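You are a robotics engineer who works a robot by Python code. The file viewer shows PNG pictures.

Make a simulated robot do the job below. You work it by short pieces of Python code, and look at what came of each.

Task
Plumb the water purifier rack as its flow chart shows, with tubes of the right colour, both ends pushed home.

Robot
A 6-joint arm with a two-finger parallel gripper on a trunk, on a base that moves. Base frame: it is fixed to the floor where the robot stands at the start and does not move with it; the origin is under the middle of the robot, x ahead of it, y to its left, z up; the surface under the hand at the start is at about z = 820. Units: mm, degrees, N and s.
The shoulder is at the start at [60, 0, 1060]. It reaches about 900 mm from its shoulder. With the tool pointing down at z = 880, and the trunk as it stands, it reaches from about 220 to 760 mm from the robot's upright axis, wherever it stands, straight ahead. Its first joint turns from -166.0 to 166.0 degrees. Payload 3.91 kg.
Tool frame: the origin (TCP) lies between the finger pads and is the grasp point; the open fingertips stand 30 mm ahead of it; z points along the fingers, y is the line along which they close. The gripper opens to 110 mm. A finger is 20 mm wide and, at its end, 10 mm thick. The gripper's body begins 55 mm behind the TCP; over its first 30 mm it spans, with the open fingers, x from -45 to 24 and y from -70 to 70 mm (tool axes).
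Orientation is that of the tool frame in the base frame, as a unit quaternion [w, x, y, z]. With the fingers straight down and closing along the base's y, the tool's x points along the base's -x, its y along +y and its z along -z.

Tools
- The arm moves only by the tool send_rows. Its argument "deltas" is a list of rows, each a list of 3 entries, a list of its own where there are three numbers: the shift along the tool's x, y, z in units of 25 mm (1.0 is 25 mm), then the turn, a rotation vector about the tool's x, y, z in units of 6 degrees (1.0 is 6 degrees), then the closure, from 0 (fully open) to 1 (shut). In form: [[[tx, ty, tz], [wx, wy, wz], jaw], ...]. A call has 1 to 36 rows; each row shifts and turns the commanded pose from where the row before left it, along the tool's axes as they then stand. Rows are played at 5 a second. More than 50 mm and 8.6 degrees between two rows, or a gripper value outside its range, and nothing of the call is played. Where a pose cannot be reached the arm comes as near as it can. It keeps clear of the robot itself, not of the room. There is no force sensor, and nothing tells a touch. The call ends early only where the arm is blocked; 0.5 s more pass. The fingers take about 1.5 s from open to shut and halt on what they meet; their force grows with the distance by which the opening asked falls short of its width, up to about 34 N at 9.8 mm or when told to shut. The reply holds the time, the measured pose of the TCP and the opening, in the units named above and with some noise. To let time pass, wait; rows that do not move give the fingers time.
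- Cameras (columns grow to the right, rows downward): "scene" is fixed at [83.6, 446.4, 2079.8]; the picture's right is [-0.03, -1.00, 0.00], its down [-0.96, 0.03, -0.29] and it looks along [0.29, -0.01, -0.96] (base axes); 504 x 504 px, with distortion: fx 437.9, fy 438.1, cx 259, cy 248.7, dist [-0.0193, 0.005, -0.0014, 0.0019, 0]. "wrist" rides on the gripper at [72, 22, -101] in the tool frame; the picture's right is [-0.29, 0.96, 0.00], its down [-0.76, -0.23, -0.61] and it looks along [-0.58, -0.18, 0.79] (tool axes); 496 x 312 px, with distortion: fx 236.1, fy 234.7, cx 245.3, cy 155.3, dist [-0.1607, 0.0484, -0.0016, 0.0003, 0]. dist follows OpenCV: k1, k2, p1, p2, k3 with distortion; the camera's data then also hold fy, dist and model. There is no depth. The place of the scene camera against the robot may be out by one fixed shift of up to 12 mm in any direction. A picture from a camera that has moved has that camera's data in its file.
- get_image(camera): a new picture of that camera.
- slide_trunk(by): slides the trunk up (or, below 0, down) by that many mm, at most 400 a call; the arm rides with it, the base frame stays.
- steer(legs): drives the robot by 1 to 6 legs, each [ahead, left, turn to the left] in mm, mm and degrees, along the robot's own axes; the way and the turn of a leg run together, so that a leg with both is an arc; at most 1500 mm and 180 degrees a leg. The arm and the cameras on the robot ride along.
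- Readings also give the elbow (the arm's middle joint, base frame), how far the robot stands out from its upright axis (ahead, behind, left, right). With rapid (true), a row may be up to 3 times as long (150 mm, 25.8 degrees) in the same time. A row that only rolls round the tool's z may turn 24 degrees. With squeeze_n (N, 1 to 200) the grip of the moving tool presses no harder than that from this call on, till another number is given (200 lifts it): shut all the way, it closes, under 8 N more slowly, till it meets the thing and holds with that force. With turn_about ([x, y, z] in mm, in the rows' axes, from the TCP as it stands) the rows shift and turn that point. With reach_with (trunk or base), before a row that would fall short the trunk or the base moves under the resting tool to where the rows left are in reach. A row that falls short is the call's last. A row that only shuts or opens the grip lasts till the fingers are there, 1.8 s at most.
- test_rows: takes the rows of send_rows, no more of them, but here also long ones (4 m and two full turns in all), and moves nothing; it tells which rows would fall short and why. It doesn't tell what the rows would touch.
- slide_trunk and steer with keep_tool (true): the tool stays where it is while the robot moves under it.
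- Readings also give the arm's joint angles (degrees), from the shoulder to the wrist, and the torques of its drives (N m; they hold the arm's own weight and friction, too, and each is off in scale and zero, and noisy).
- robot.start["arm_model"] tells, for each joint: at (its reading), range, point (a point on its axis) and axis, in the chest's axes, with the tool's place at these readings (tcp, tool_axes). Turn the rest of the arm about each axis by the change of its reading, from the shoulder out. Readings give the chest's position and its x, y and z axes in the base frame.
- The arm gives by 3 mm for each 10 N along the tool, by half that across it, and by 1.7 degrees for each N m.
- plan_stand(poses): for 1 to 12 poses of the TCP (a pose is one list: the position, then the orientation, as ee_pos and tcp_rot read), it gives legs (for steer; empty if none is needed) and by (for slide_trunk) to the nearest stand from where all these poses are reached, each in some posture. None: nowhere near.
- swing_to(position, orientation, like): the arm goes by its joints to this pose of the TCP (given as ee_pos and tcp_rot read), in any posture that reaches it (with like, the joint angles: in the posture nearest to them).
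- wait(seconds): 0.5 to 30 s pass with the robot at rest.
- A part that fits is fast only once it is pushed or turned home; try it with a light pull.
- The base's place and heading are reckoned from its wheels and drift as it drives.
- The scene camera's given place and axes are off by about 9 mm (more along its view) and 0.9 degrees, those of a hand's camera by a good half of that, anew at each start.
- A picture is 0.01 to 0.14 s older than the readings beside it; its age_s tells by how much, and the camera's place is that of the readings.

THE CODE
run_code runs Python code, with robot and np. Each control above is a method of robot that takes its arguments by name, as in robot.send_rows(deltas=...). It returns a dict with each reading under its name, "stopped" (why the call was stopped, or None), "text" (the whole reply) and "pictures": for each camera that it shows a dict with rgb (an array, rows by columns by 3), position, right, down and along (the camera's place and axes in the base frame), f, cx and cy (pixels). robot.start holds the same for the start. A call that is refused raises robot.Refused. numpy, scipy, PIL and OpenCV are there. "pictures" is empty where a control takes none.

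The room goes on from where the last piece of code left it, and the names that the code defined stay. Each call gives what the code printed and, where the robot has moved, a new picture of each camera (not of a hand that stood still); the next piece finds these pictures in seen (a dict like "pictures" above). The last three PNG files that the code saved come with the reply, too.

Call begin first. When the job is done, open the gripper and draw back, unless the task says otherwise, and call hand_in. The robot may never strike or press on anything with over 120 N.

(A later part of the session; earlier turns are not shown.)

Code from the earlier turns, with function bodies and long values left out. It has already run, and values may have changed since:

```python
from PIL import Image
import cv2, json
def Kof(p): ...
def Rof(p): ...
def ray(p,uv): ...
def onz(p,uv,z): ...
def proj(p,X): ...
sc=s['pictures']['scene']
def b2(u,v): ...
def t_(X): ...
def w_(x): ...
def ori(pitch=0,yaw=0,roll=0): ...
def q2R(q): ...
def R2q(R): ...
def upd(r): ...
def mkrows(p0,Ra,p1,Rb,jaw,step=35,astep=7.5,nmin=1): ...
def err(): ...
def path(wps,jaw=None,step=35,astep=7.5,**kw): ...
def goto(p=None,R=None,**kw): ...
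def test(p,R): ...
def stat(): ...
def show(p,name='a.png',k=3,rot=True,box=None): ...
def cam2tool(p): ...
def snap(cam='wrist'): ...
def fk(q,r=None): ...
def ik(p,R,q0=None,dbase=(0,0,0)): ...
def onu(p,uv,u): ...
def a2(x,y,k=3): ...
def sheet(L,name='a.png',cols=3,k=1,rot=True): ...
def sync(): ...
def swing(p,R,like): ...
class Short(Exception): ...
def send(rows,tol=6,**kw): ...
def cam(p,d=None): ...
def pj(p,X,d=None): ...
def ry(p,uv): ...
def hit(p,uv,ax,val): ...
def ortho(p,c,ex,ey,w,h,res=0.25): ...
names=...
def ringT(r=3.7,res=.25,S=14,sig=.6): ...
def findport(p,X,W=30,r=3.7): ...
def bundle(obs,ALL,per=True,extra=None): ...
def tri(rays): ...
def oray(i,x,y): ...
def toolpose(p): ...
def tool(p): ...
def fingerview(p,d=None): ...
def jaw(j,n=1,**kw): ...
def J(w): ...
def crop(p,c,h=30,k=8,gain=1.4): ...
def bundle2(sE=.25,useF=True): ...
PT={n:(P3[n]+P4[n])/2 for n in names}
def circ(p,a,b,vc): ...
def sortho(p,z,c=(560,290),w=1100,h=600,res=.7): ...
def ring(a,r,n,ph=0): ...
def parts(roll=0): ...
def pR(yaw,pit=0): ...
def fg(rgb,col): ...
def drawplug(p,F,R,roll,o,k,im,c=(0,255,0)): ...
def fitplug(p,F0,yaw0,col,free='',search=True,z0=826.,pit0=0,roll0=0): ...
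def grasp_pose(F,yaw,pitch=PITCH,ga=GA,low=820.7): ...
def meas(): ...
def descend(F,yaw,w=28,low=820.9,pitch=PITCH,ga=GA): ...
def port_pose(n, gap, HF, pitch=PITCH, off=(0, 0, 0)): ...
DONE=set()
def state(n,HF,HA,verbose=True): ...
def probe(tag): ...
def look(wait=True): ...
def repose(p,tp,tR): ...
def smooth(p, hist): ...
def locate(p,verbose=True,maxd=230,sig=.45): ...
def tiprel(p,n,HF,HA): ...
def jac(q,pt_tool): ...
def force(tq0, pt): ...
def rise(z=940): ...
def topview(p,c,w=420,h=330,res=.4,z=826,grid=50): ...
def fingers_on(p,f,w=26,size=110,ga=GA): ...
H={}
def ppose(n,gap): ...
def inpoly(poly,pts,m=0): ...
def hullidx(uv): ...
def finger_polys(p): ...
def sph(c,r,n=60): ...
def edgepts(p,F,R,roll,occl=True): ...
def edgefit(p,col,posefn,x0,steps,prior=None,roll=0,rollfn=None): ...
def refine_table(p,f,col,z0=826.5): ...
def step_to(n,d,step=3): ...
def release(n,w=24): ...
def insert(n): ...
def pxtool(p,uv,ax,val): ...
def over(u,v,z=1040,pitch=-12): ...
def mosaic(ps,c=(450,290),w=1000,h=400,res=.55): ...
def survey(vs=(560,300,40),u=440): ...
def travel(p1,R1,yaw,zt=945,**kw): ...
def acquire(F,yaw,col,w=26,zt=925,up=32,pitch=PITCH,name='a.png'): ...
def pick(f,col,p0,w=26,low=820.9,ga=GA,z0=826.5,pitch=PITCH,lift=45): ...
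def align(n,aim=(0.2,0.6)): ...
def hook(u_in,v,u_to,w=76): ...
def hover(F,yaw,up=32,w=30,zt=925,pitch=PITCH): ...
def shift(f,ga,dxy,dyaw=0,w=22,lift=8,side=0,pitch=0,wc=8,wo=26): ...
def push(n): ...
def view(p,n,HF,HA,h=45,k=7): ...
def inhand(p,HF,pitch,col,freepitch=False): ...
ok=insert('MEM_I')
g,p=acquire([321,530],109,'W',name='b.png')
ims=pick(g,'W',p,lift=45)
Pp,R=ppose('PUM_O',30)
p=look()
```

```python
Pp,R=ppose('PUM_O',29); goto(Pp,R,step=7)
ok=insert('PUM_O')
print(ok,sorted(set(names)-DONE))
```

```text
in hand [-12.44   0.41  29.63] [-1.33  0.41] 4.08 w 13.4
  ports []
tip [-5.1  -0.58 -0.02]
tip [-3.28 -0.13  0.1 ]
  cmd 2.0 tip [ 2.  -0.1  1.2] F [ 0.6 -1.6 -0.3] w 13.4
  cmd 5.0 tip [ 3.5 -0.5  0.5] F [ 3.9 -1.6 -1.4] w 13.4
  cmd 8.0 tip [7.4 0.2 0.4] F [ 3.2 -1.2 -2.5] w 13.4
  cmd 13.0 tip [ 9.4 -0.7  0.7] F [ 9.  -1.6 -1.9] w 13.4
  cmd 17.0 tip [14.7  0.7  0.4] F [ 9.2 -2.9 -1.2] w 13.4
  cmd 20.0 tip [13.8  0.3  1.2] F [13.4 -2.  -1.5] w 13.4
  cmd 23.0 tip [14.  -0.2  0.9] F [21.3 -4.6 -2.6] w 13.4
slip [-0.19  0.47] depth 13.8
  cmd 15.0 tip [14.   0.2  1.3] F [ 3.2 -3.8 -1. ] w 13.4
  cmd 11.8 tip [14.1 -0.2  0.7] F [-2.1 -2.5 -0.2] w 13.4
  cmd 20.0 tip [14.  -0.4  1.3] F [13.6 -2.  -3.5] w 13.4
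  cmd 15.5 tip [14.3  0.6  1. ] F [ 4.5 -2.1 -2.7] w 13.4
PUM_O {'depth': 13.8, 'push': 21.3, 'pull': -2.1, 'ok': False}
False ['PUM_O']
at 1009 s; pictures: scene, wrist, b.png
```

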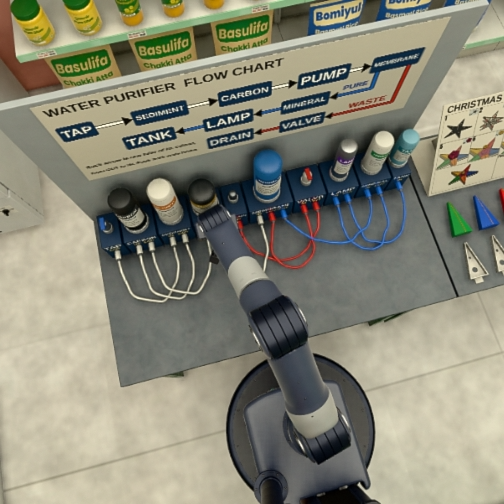

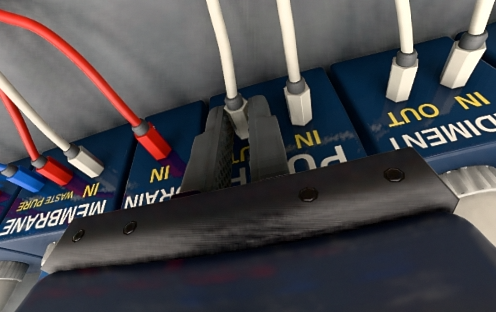

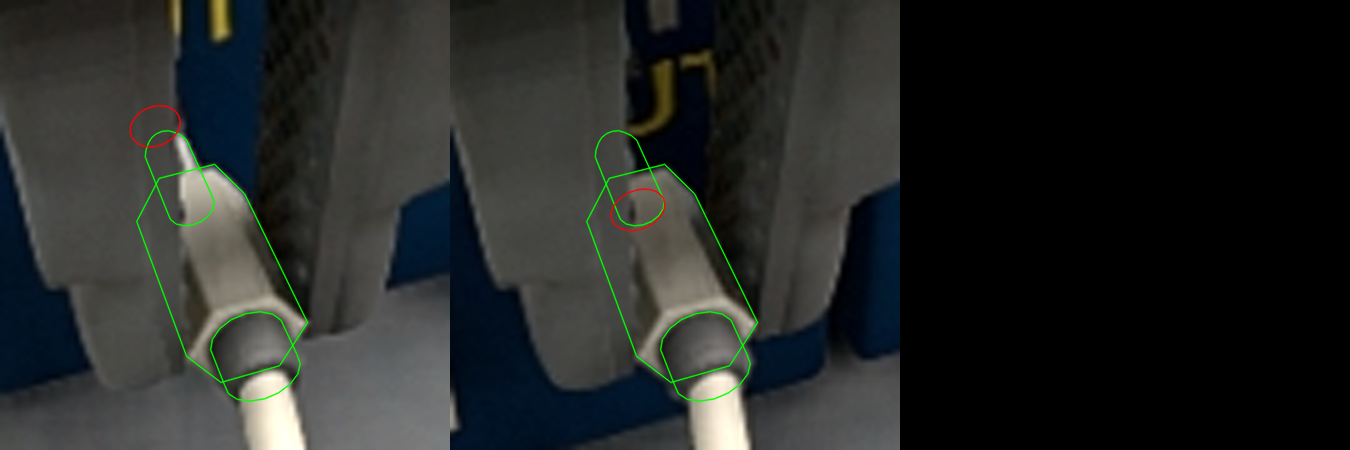

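```python
n='PUM_O'
for d in (21,24,25.5,17,12,10,20,15): tip,Fo,ps=step_to(n,d)
```

```text
cmd 21.0 tip [14.5 -0.2  1. ] F [16.1 -2.8 -4.1] w 13.4
  cmd 24.0 tip [15.5 -0.   0.6] F [22.  -3.1 -3. ] w 13.4
  cmd 25.5 tip [16.3  0.2  0.6] F [24.1 -1.4 -4. ] w 13.4
  cmd 17.0 tip [16.3 -0.2  1.1] F [ 8.5 -3.4 -1.3] w 13.4
  cmd 12.0 tip [14.2 -0.3  0.6] F [-2.1 -2.7  0.1] w 13.4
  cmd 10.0 tip [14.2 -0.   0.6] F [-7.8 -1.6  1. ] w 13.4
  cmd 20.0 tip [14.3  0.6  0.9] F [13.4 -2.4 -1.8] w 13.4
  cmd 15.0 tip [14.5 -0.3  0. ] F [ 4.3 -2.3 -1.2] w 13.4
at 1018 s; pictures: scene, wrist
```

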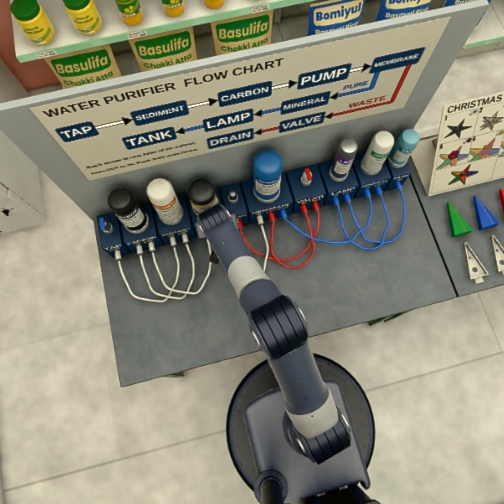

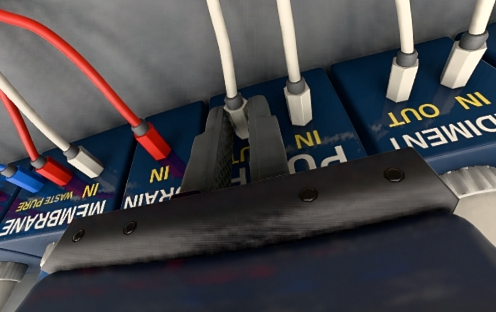

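```python
step_to(n,14); release(n)
CK=[]
travel([572,690,940],ori(0,-90),-90,zt=950,jaw=1.0)
for v in (690,640,590,540,490,440,390,340,290,240,190,140,90,40,-10,-60):
    goto([575 if -20<v<650 else 565,v,938],ori(0,-90)); CK.append(look())
COL=dict(zip(names,'W W W W W W W R W R B R R B B B B B'.split()))
def plugview(p,n):
    im,G=ortho(p,PT[n]+[-14,0,3],[0,-1,0],[-1,0,0],34,52,.125); im=np.clip(im*1.25,0,255).astype(np.uint8)
    cv2.putText(im,n,(4,14),0,.55,(255,255,0),1)
    for a in (0,-24): y=int((26-(a+14))*8); cv2.line(im,(0,y),(25,y),(0,255,0),1); cv2.line(im,(247,y),(272,y),(0,255,0),1)
    return im
ims=[]
for n in names:
    q=min(CK,key=lambda q:abs(cam(q)[0][1]-PT[n][1]-35)); ims.append(plugview(q,n))
sheet(ims,cols=6,rot=False)
```

```text
cmd 14.0 tip [14.6 -0.2  0.1] F [ 1.6 -3.4 -0.7] w 13.4
at 1046 s; pictures: scene, wrist, a.png
```

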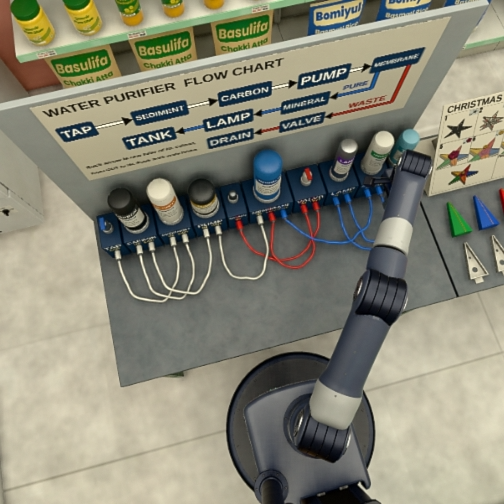

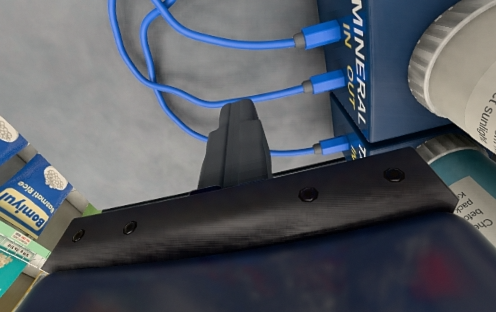

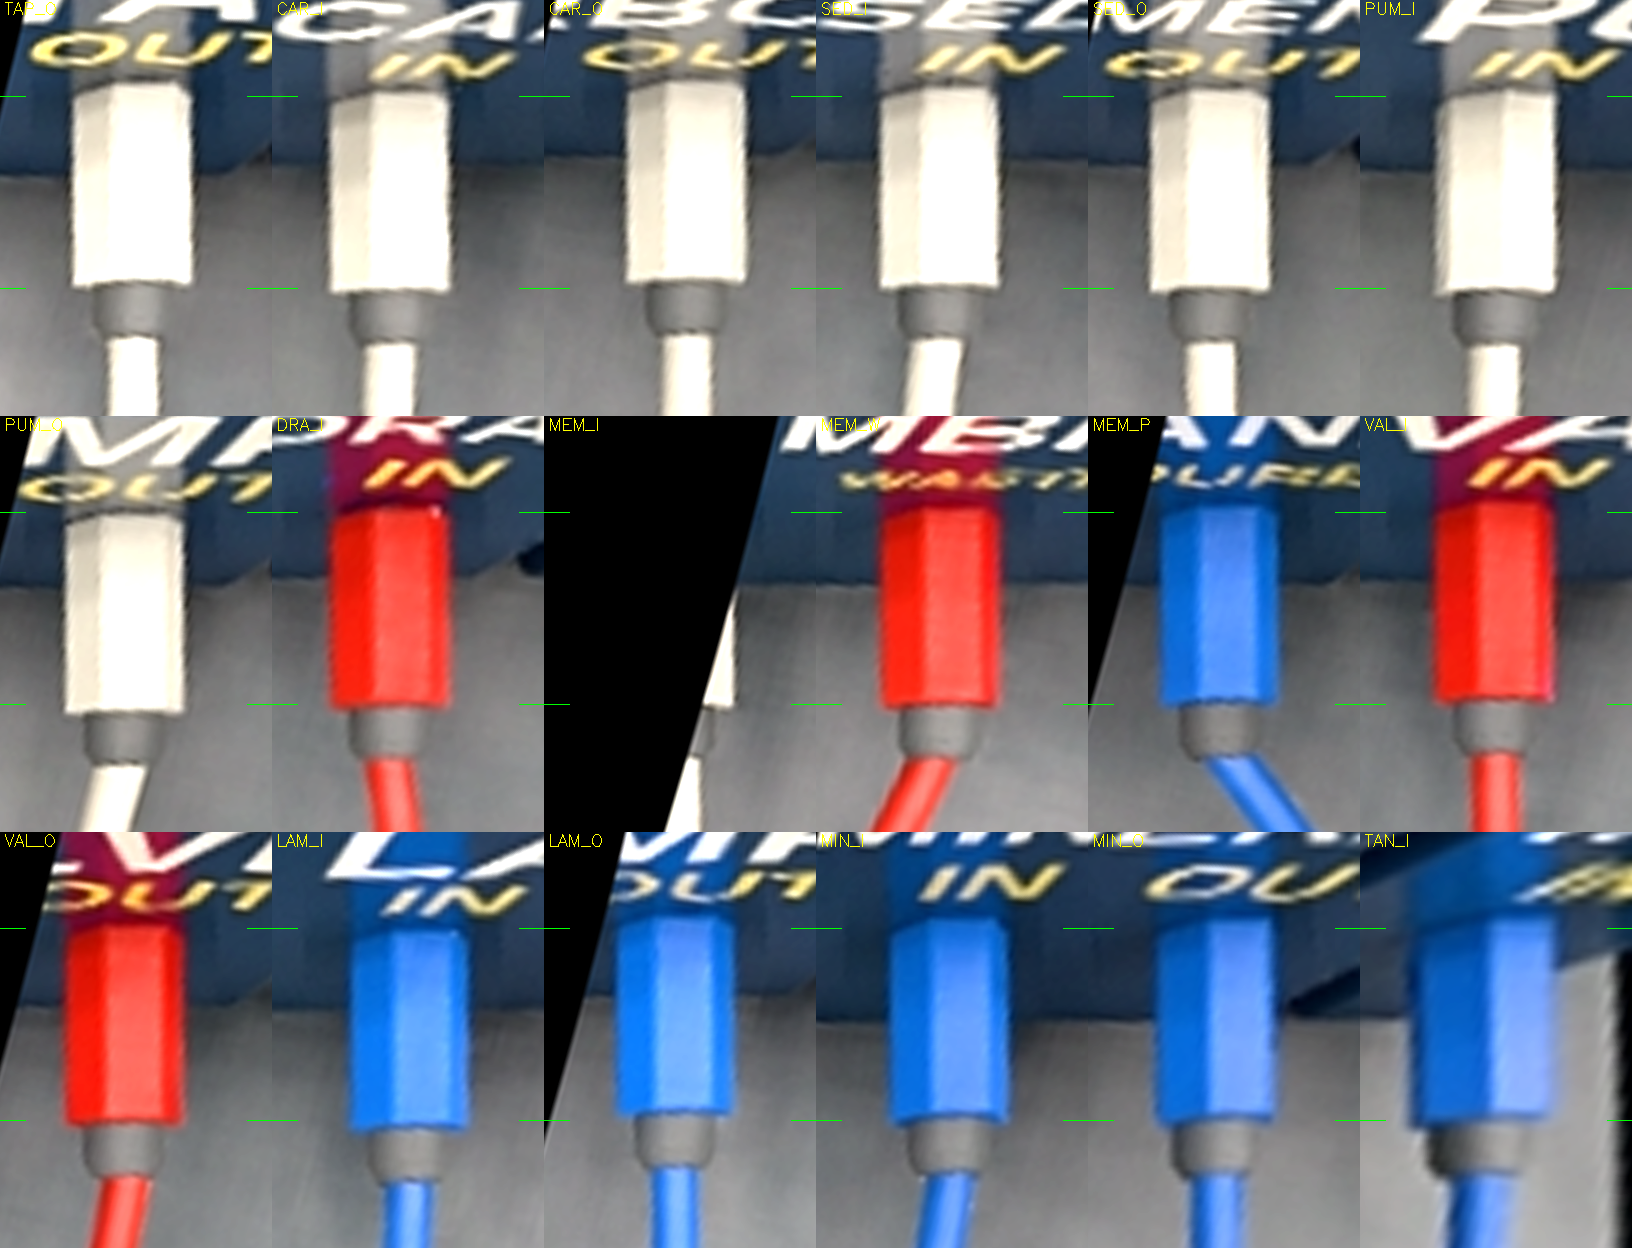

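```python
qs=sorted(CK,key=lambda q:abs(cam(q)[0][1]-PT['MEM_I'][1]-75))[:2]
sheet([plugview(q,'MEM_I') for q in qs]+[plugview(q,'PUM_O') for q in sorted(CK,key=lambda q:abs(cam(q)[0][1]-PT['PUM_O'][1]-75))[:2]],'a.png',cols=4,rot=False)
path([([500,-20,1000],ori(0,-70),25),([380,60,1040],ori(0,-20)),([300,40,1060],ori(0,0))],jaw=0.0); upd(robot.wait(seconds=2)); stat()
se=snap('scene')
a=cv2.resize(se['rgb'][20:400,20:480],None,fx=3.5,fy=3.5,interpolation=cv2.INTER_CUBIC); Image.fromarray(a).save('b.png')
dif=np.abs(se['rgb'].astype(int)-sc['rgb'].astype(int)).max(2)
sheet([sc['rgb'],se['rgb'],np.repeat(np.clip(dif*3,0,255).astype(np.uint8)[...,None],3,2)],'c.png',cols=3,rot=False)
```

```text
p [ 298.38   40.1  1061.9 ] err [-1.62  0.1   1.9 ] [-0.32  0.27 -0.04] w 110.0 J [45.0, 10.1, 0.0, 86.2, -0.4, 83.7, -44.2] t 1052.2
at 1052 s; pictures: scene, wrist, a.png, b.png, c.png
```

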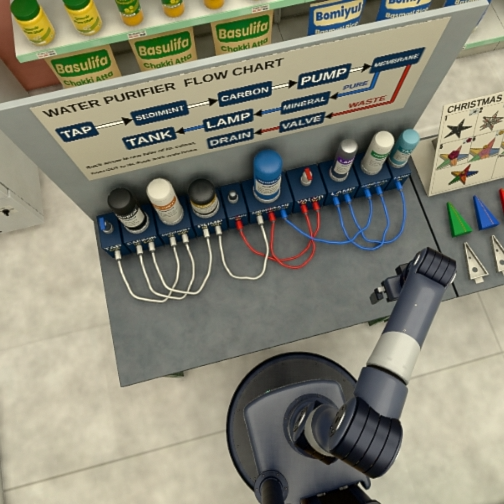

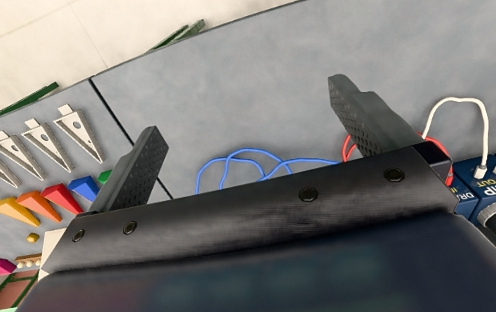

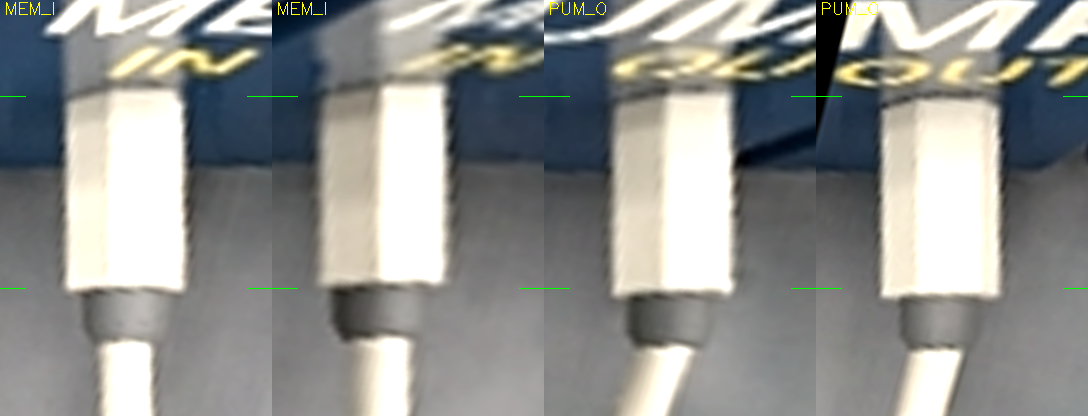

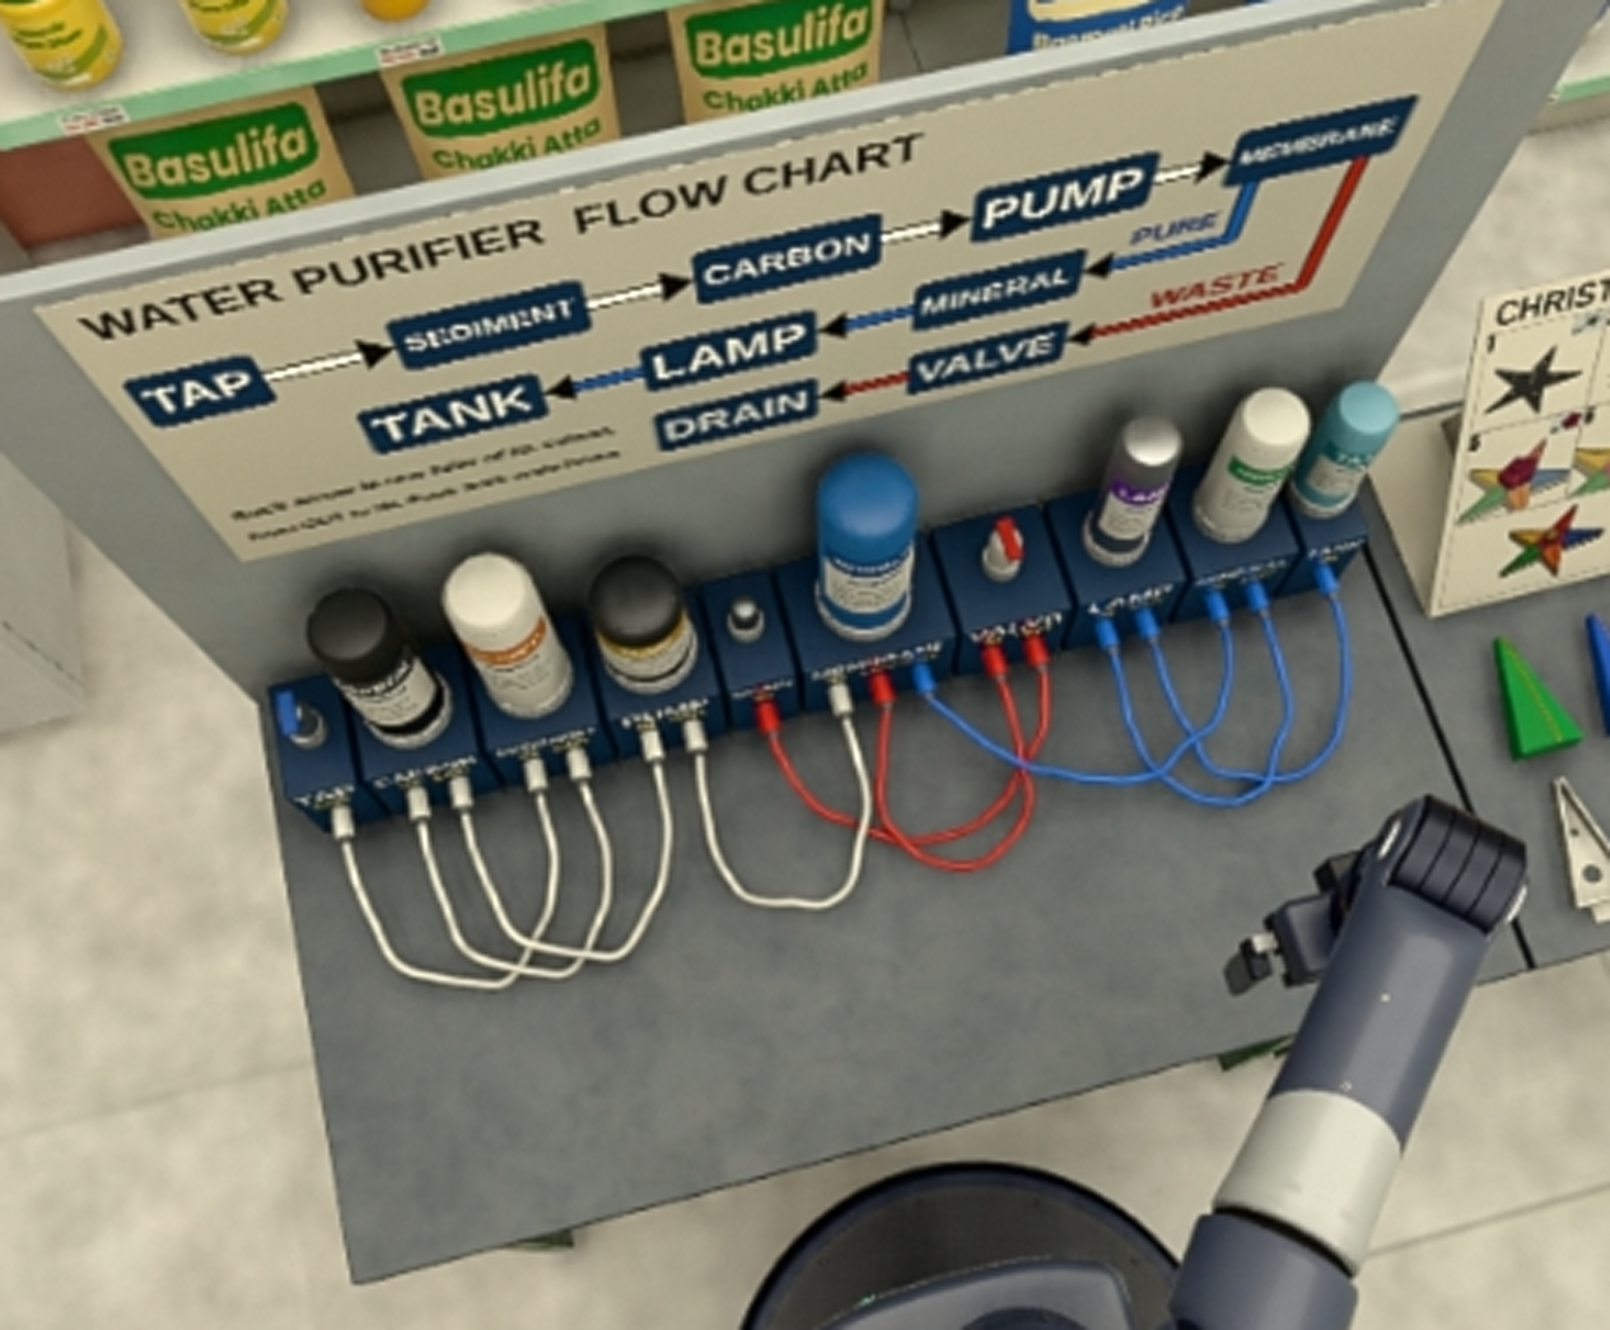

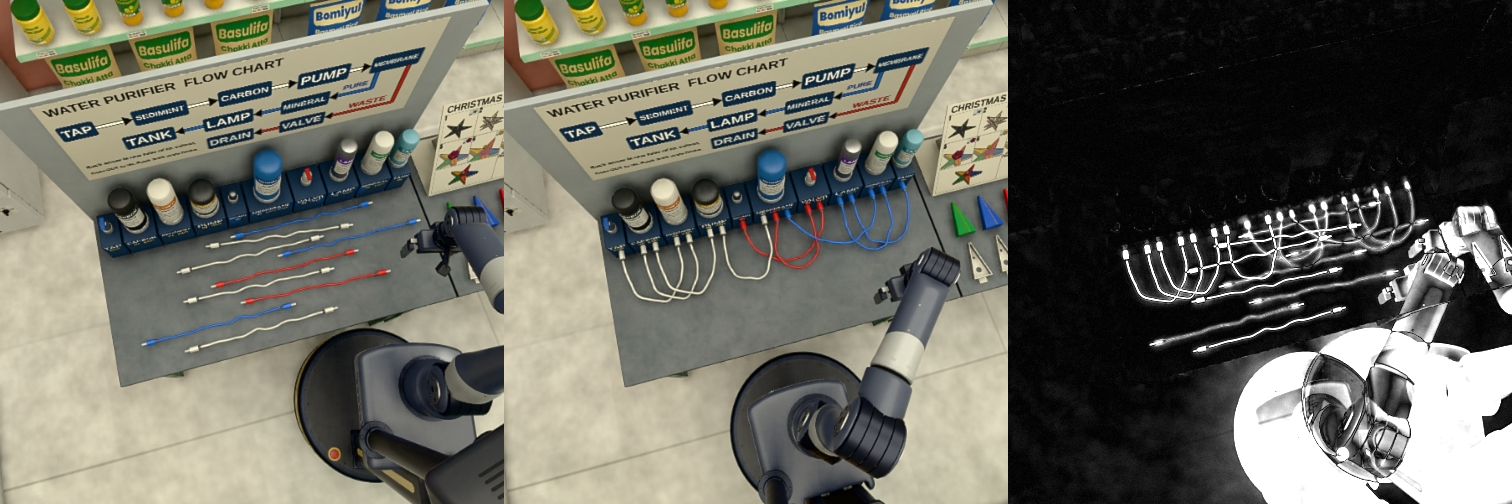

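Request:
hand_in()

```text
Handed in.
```

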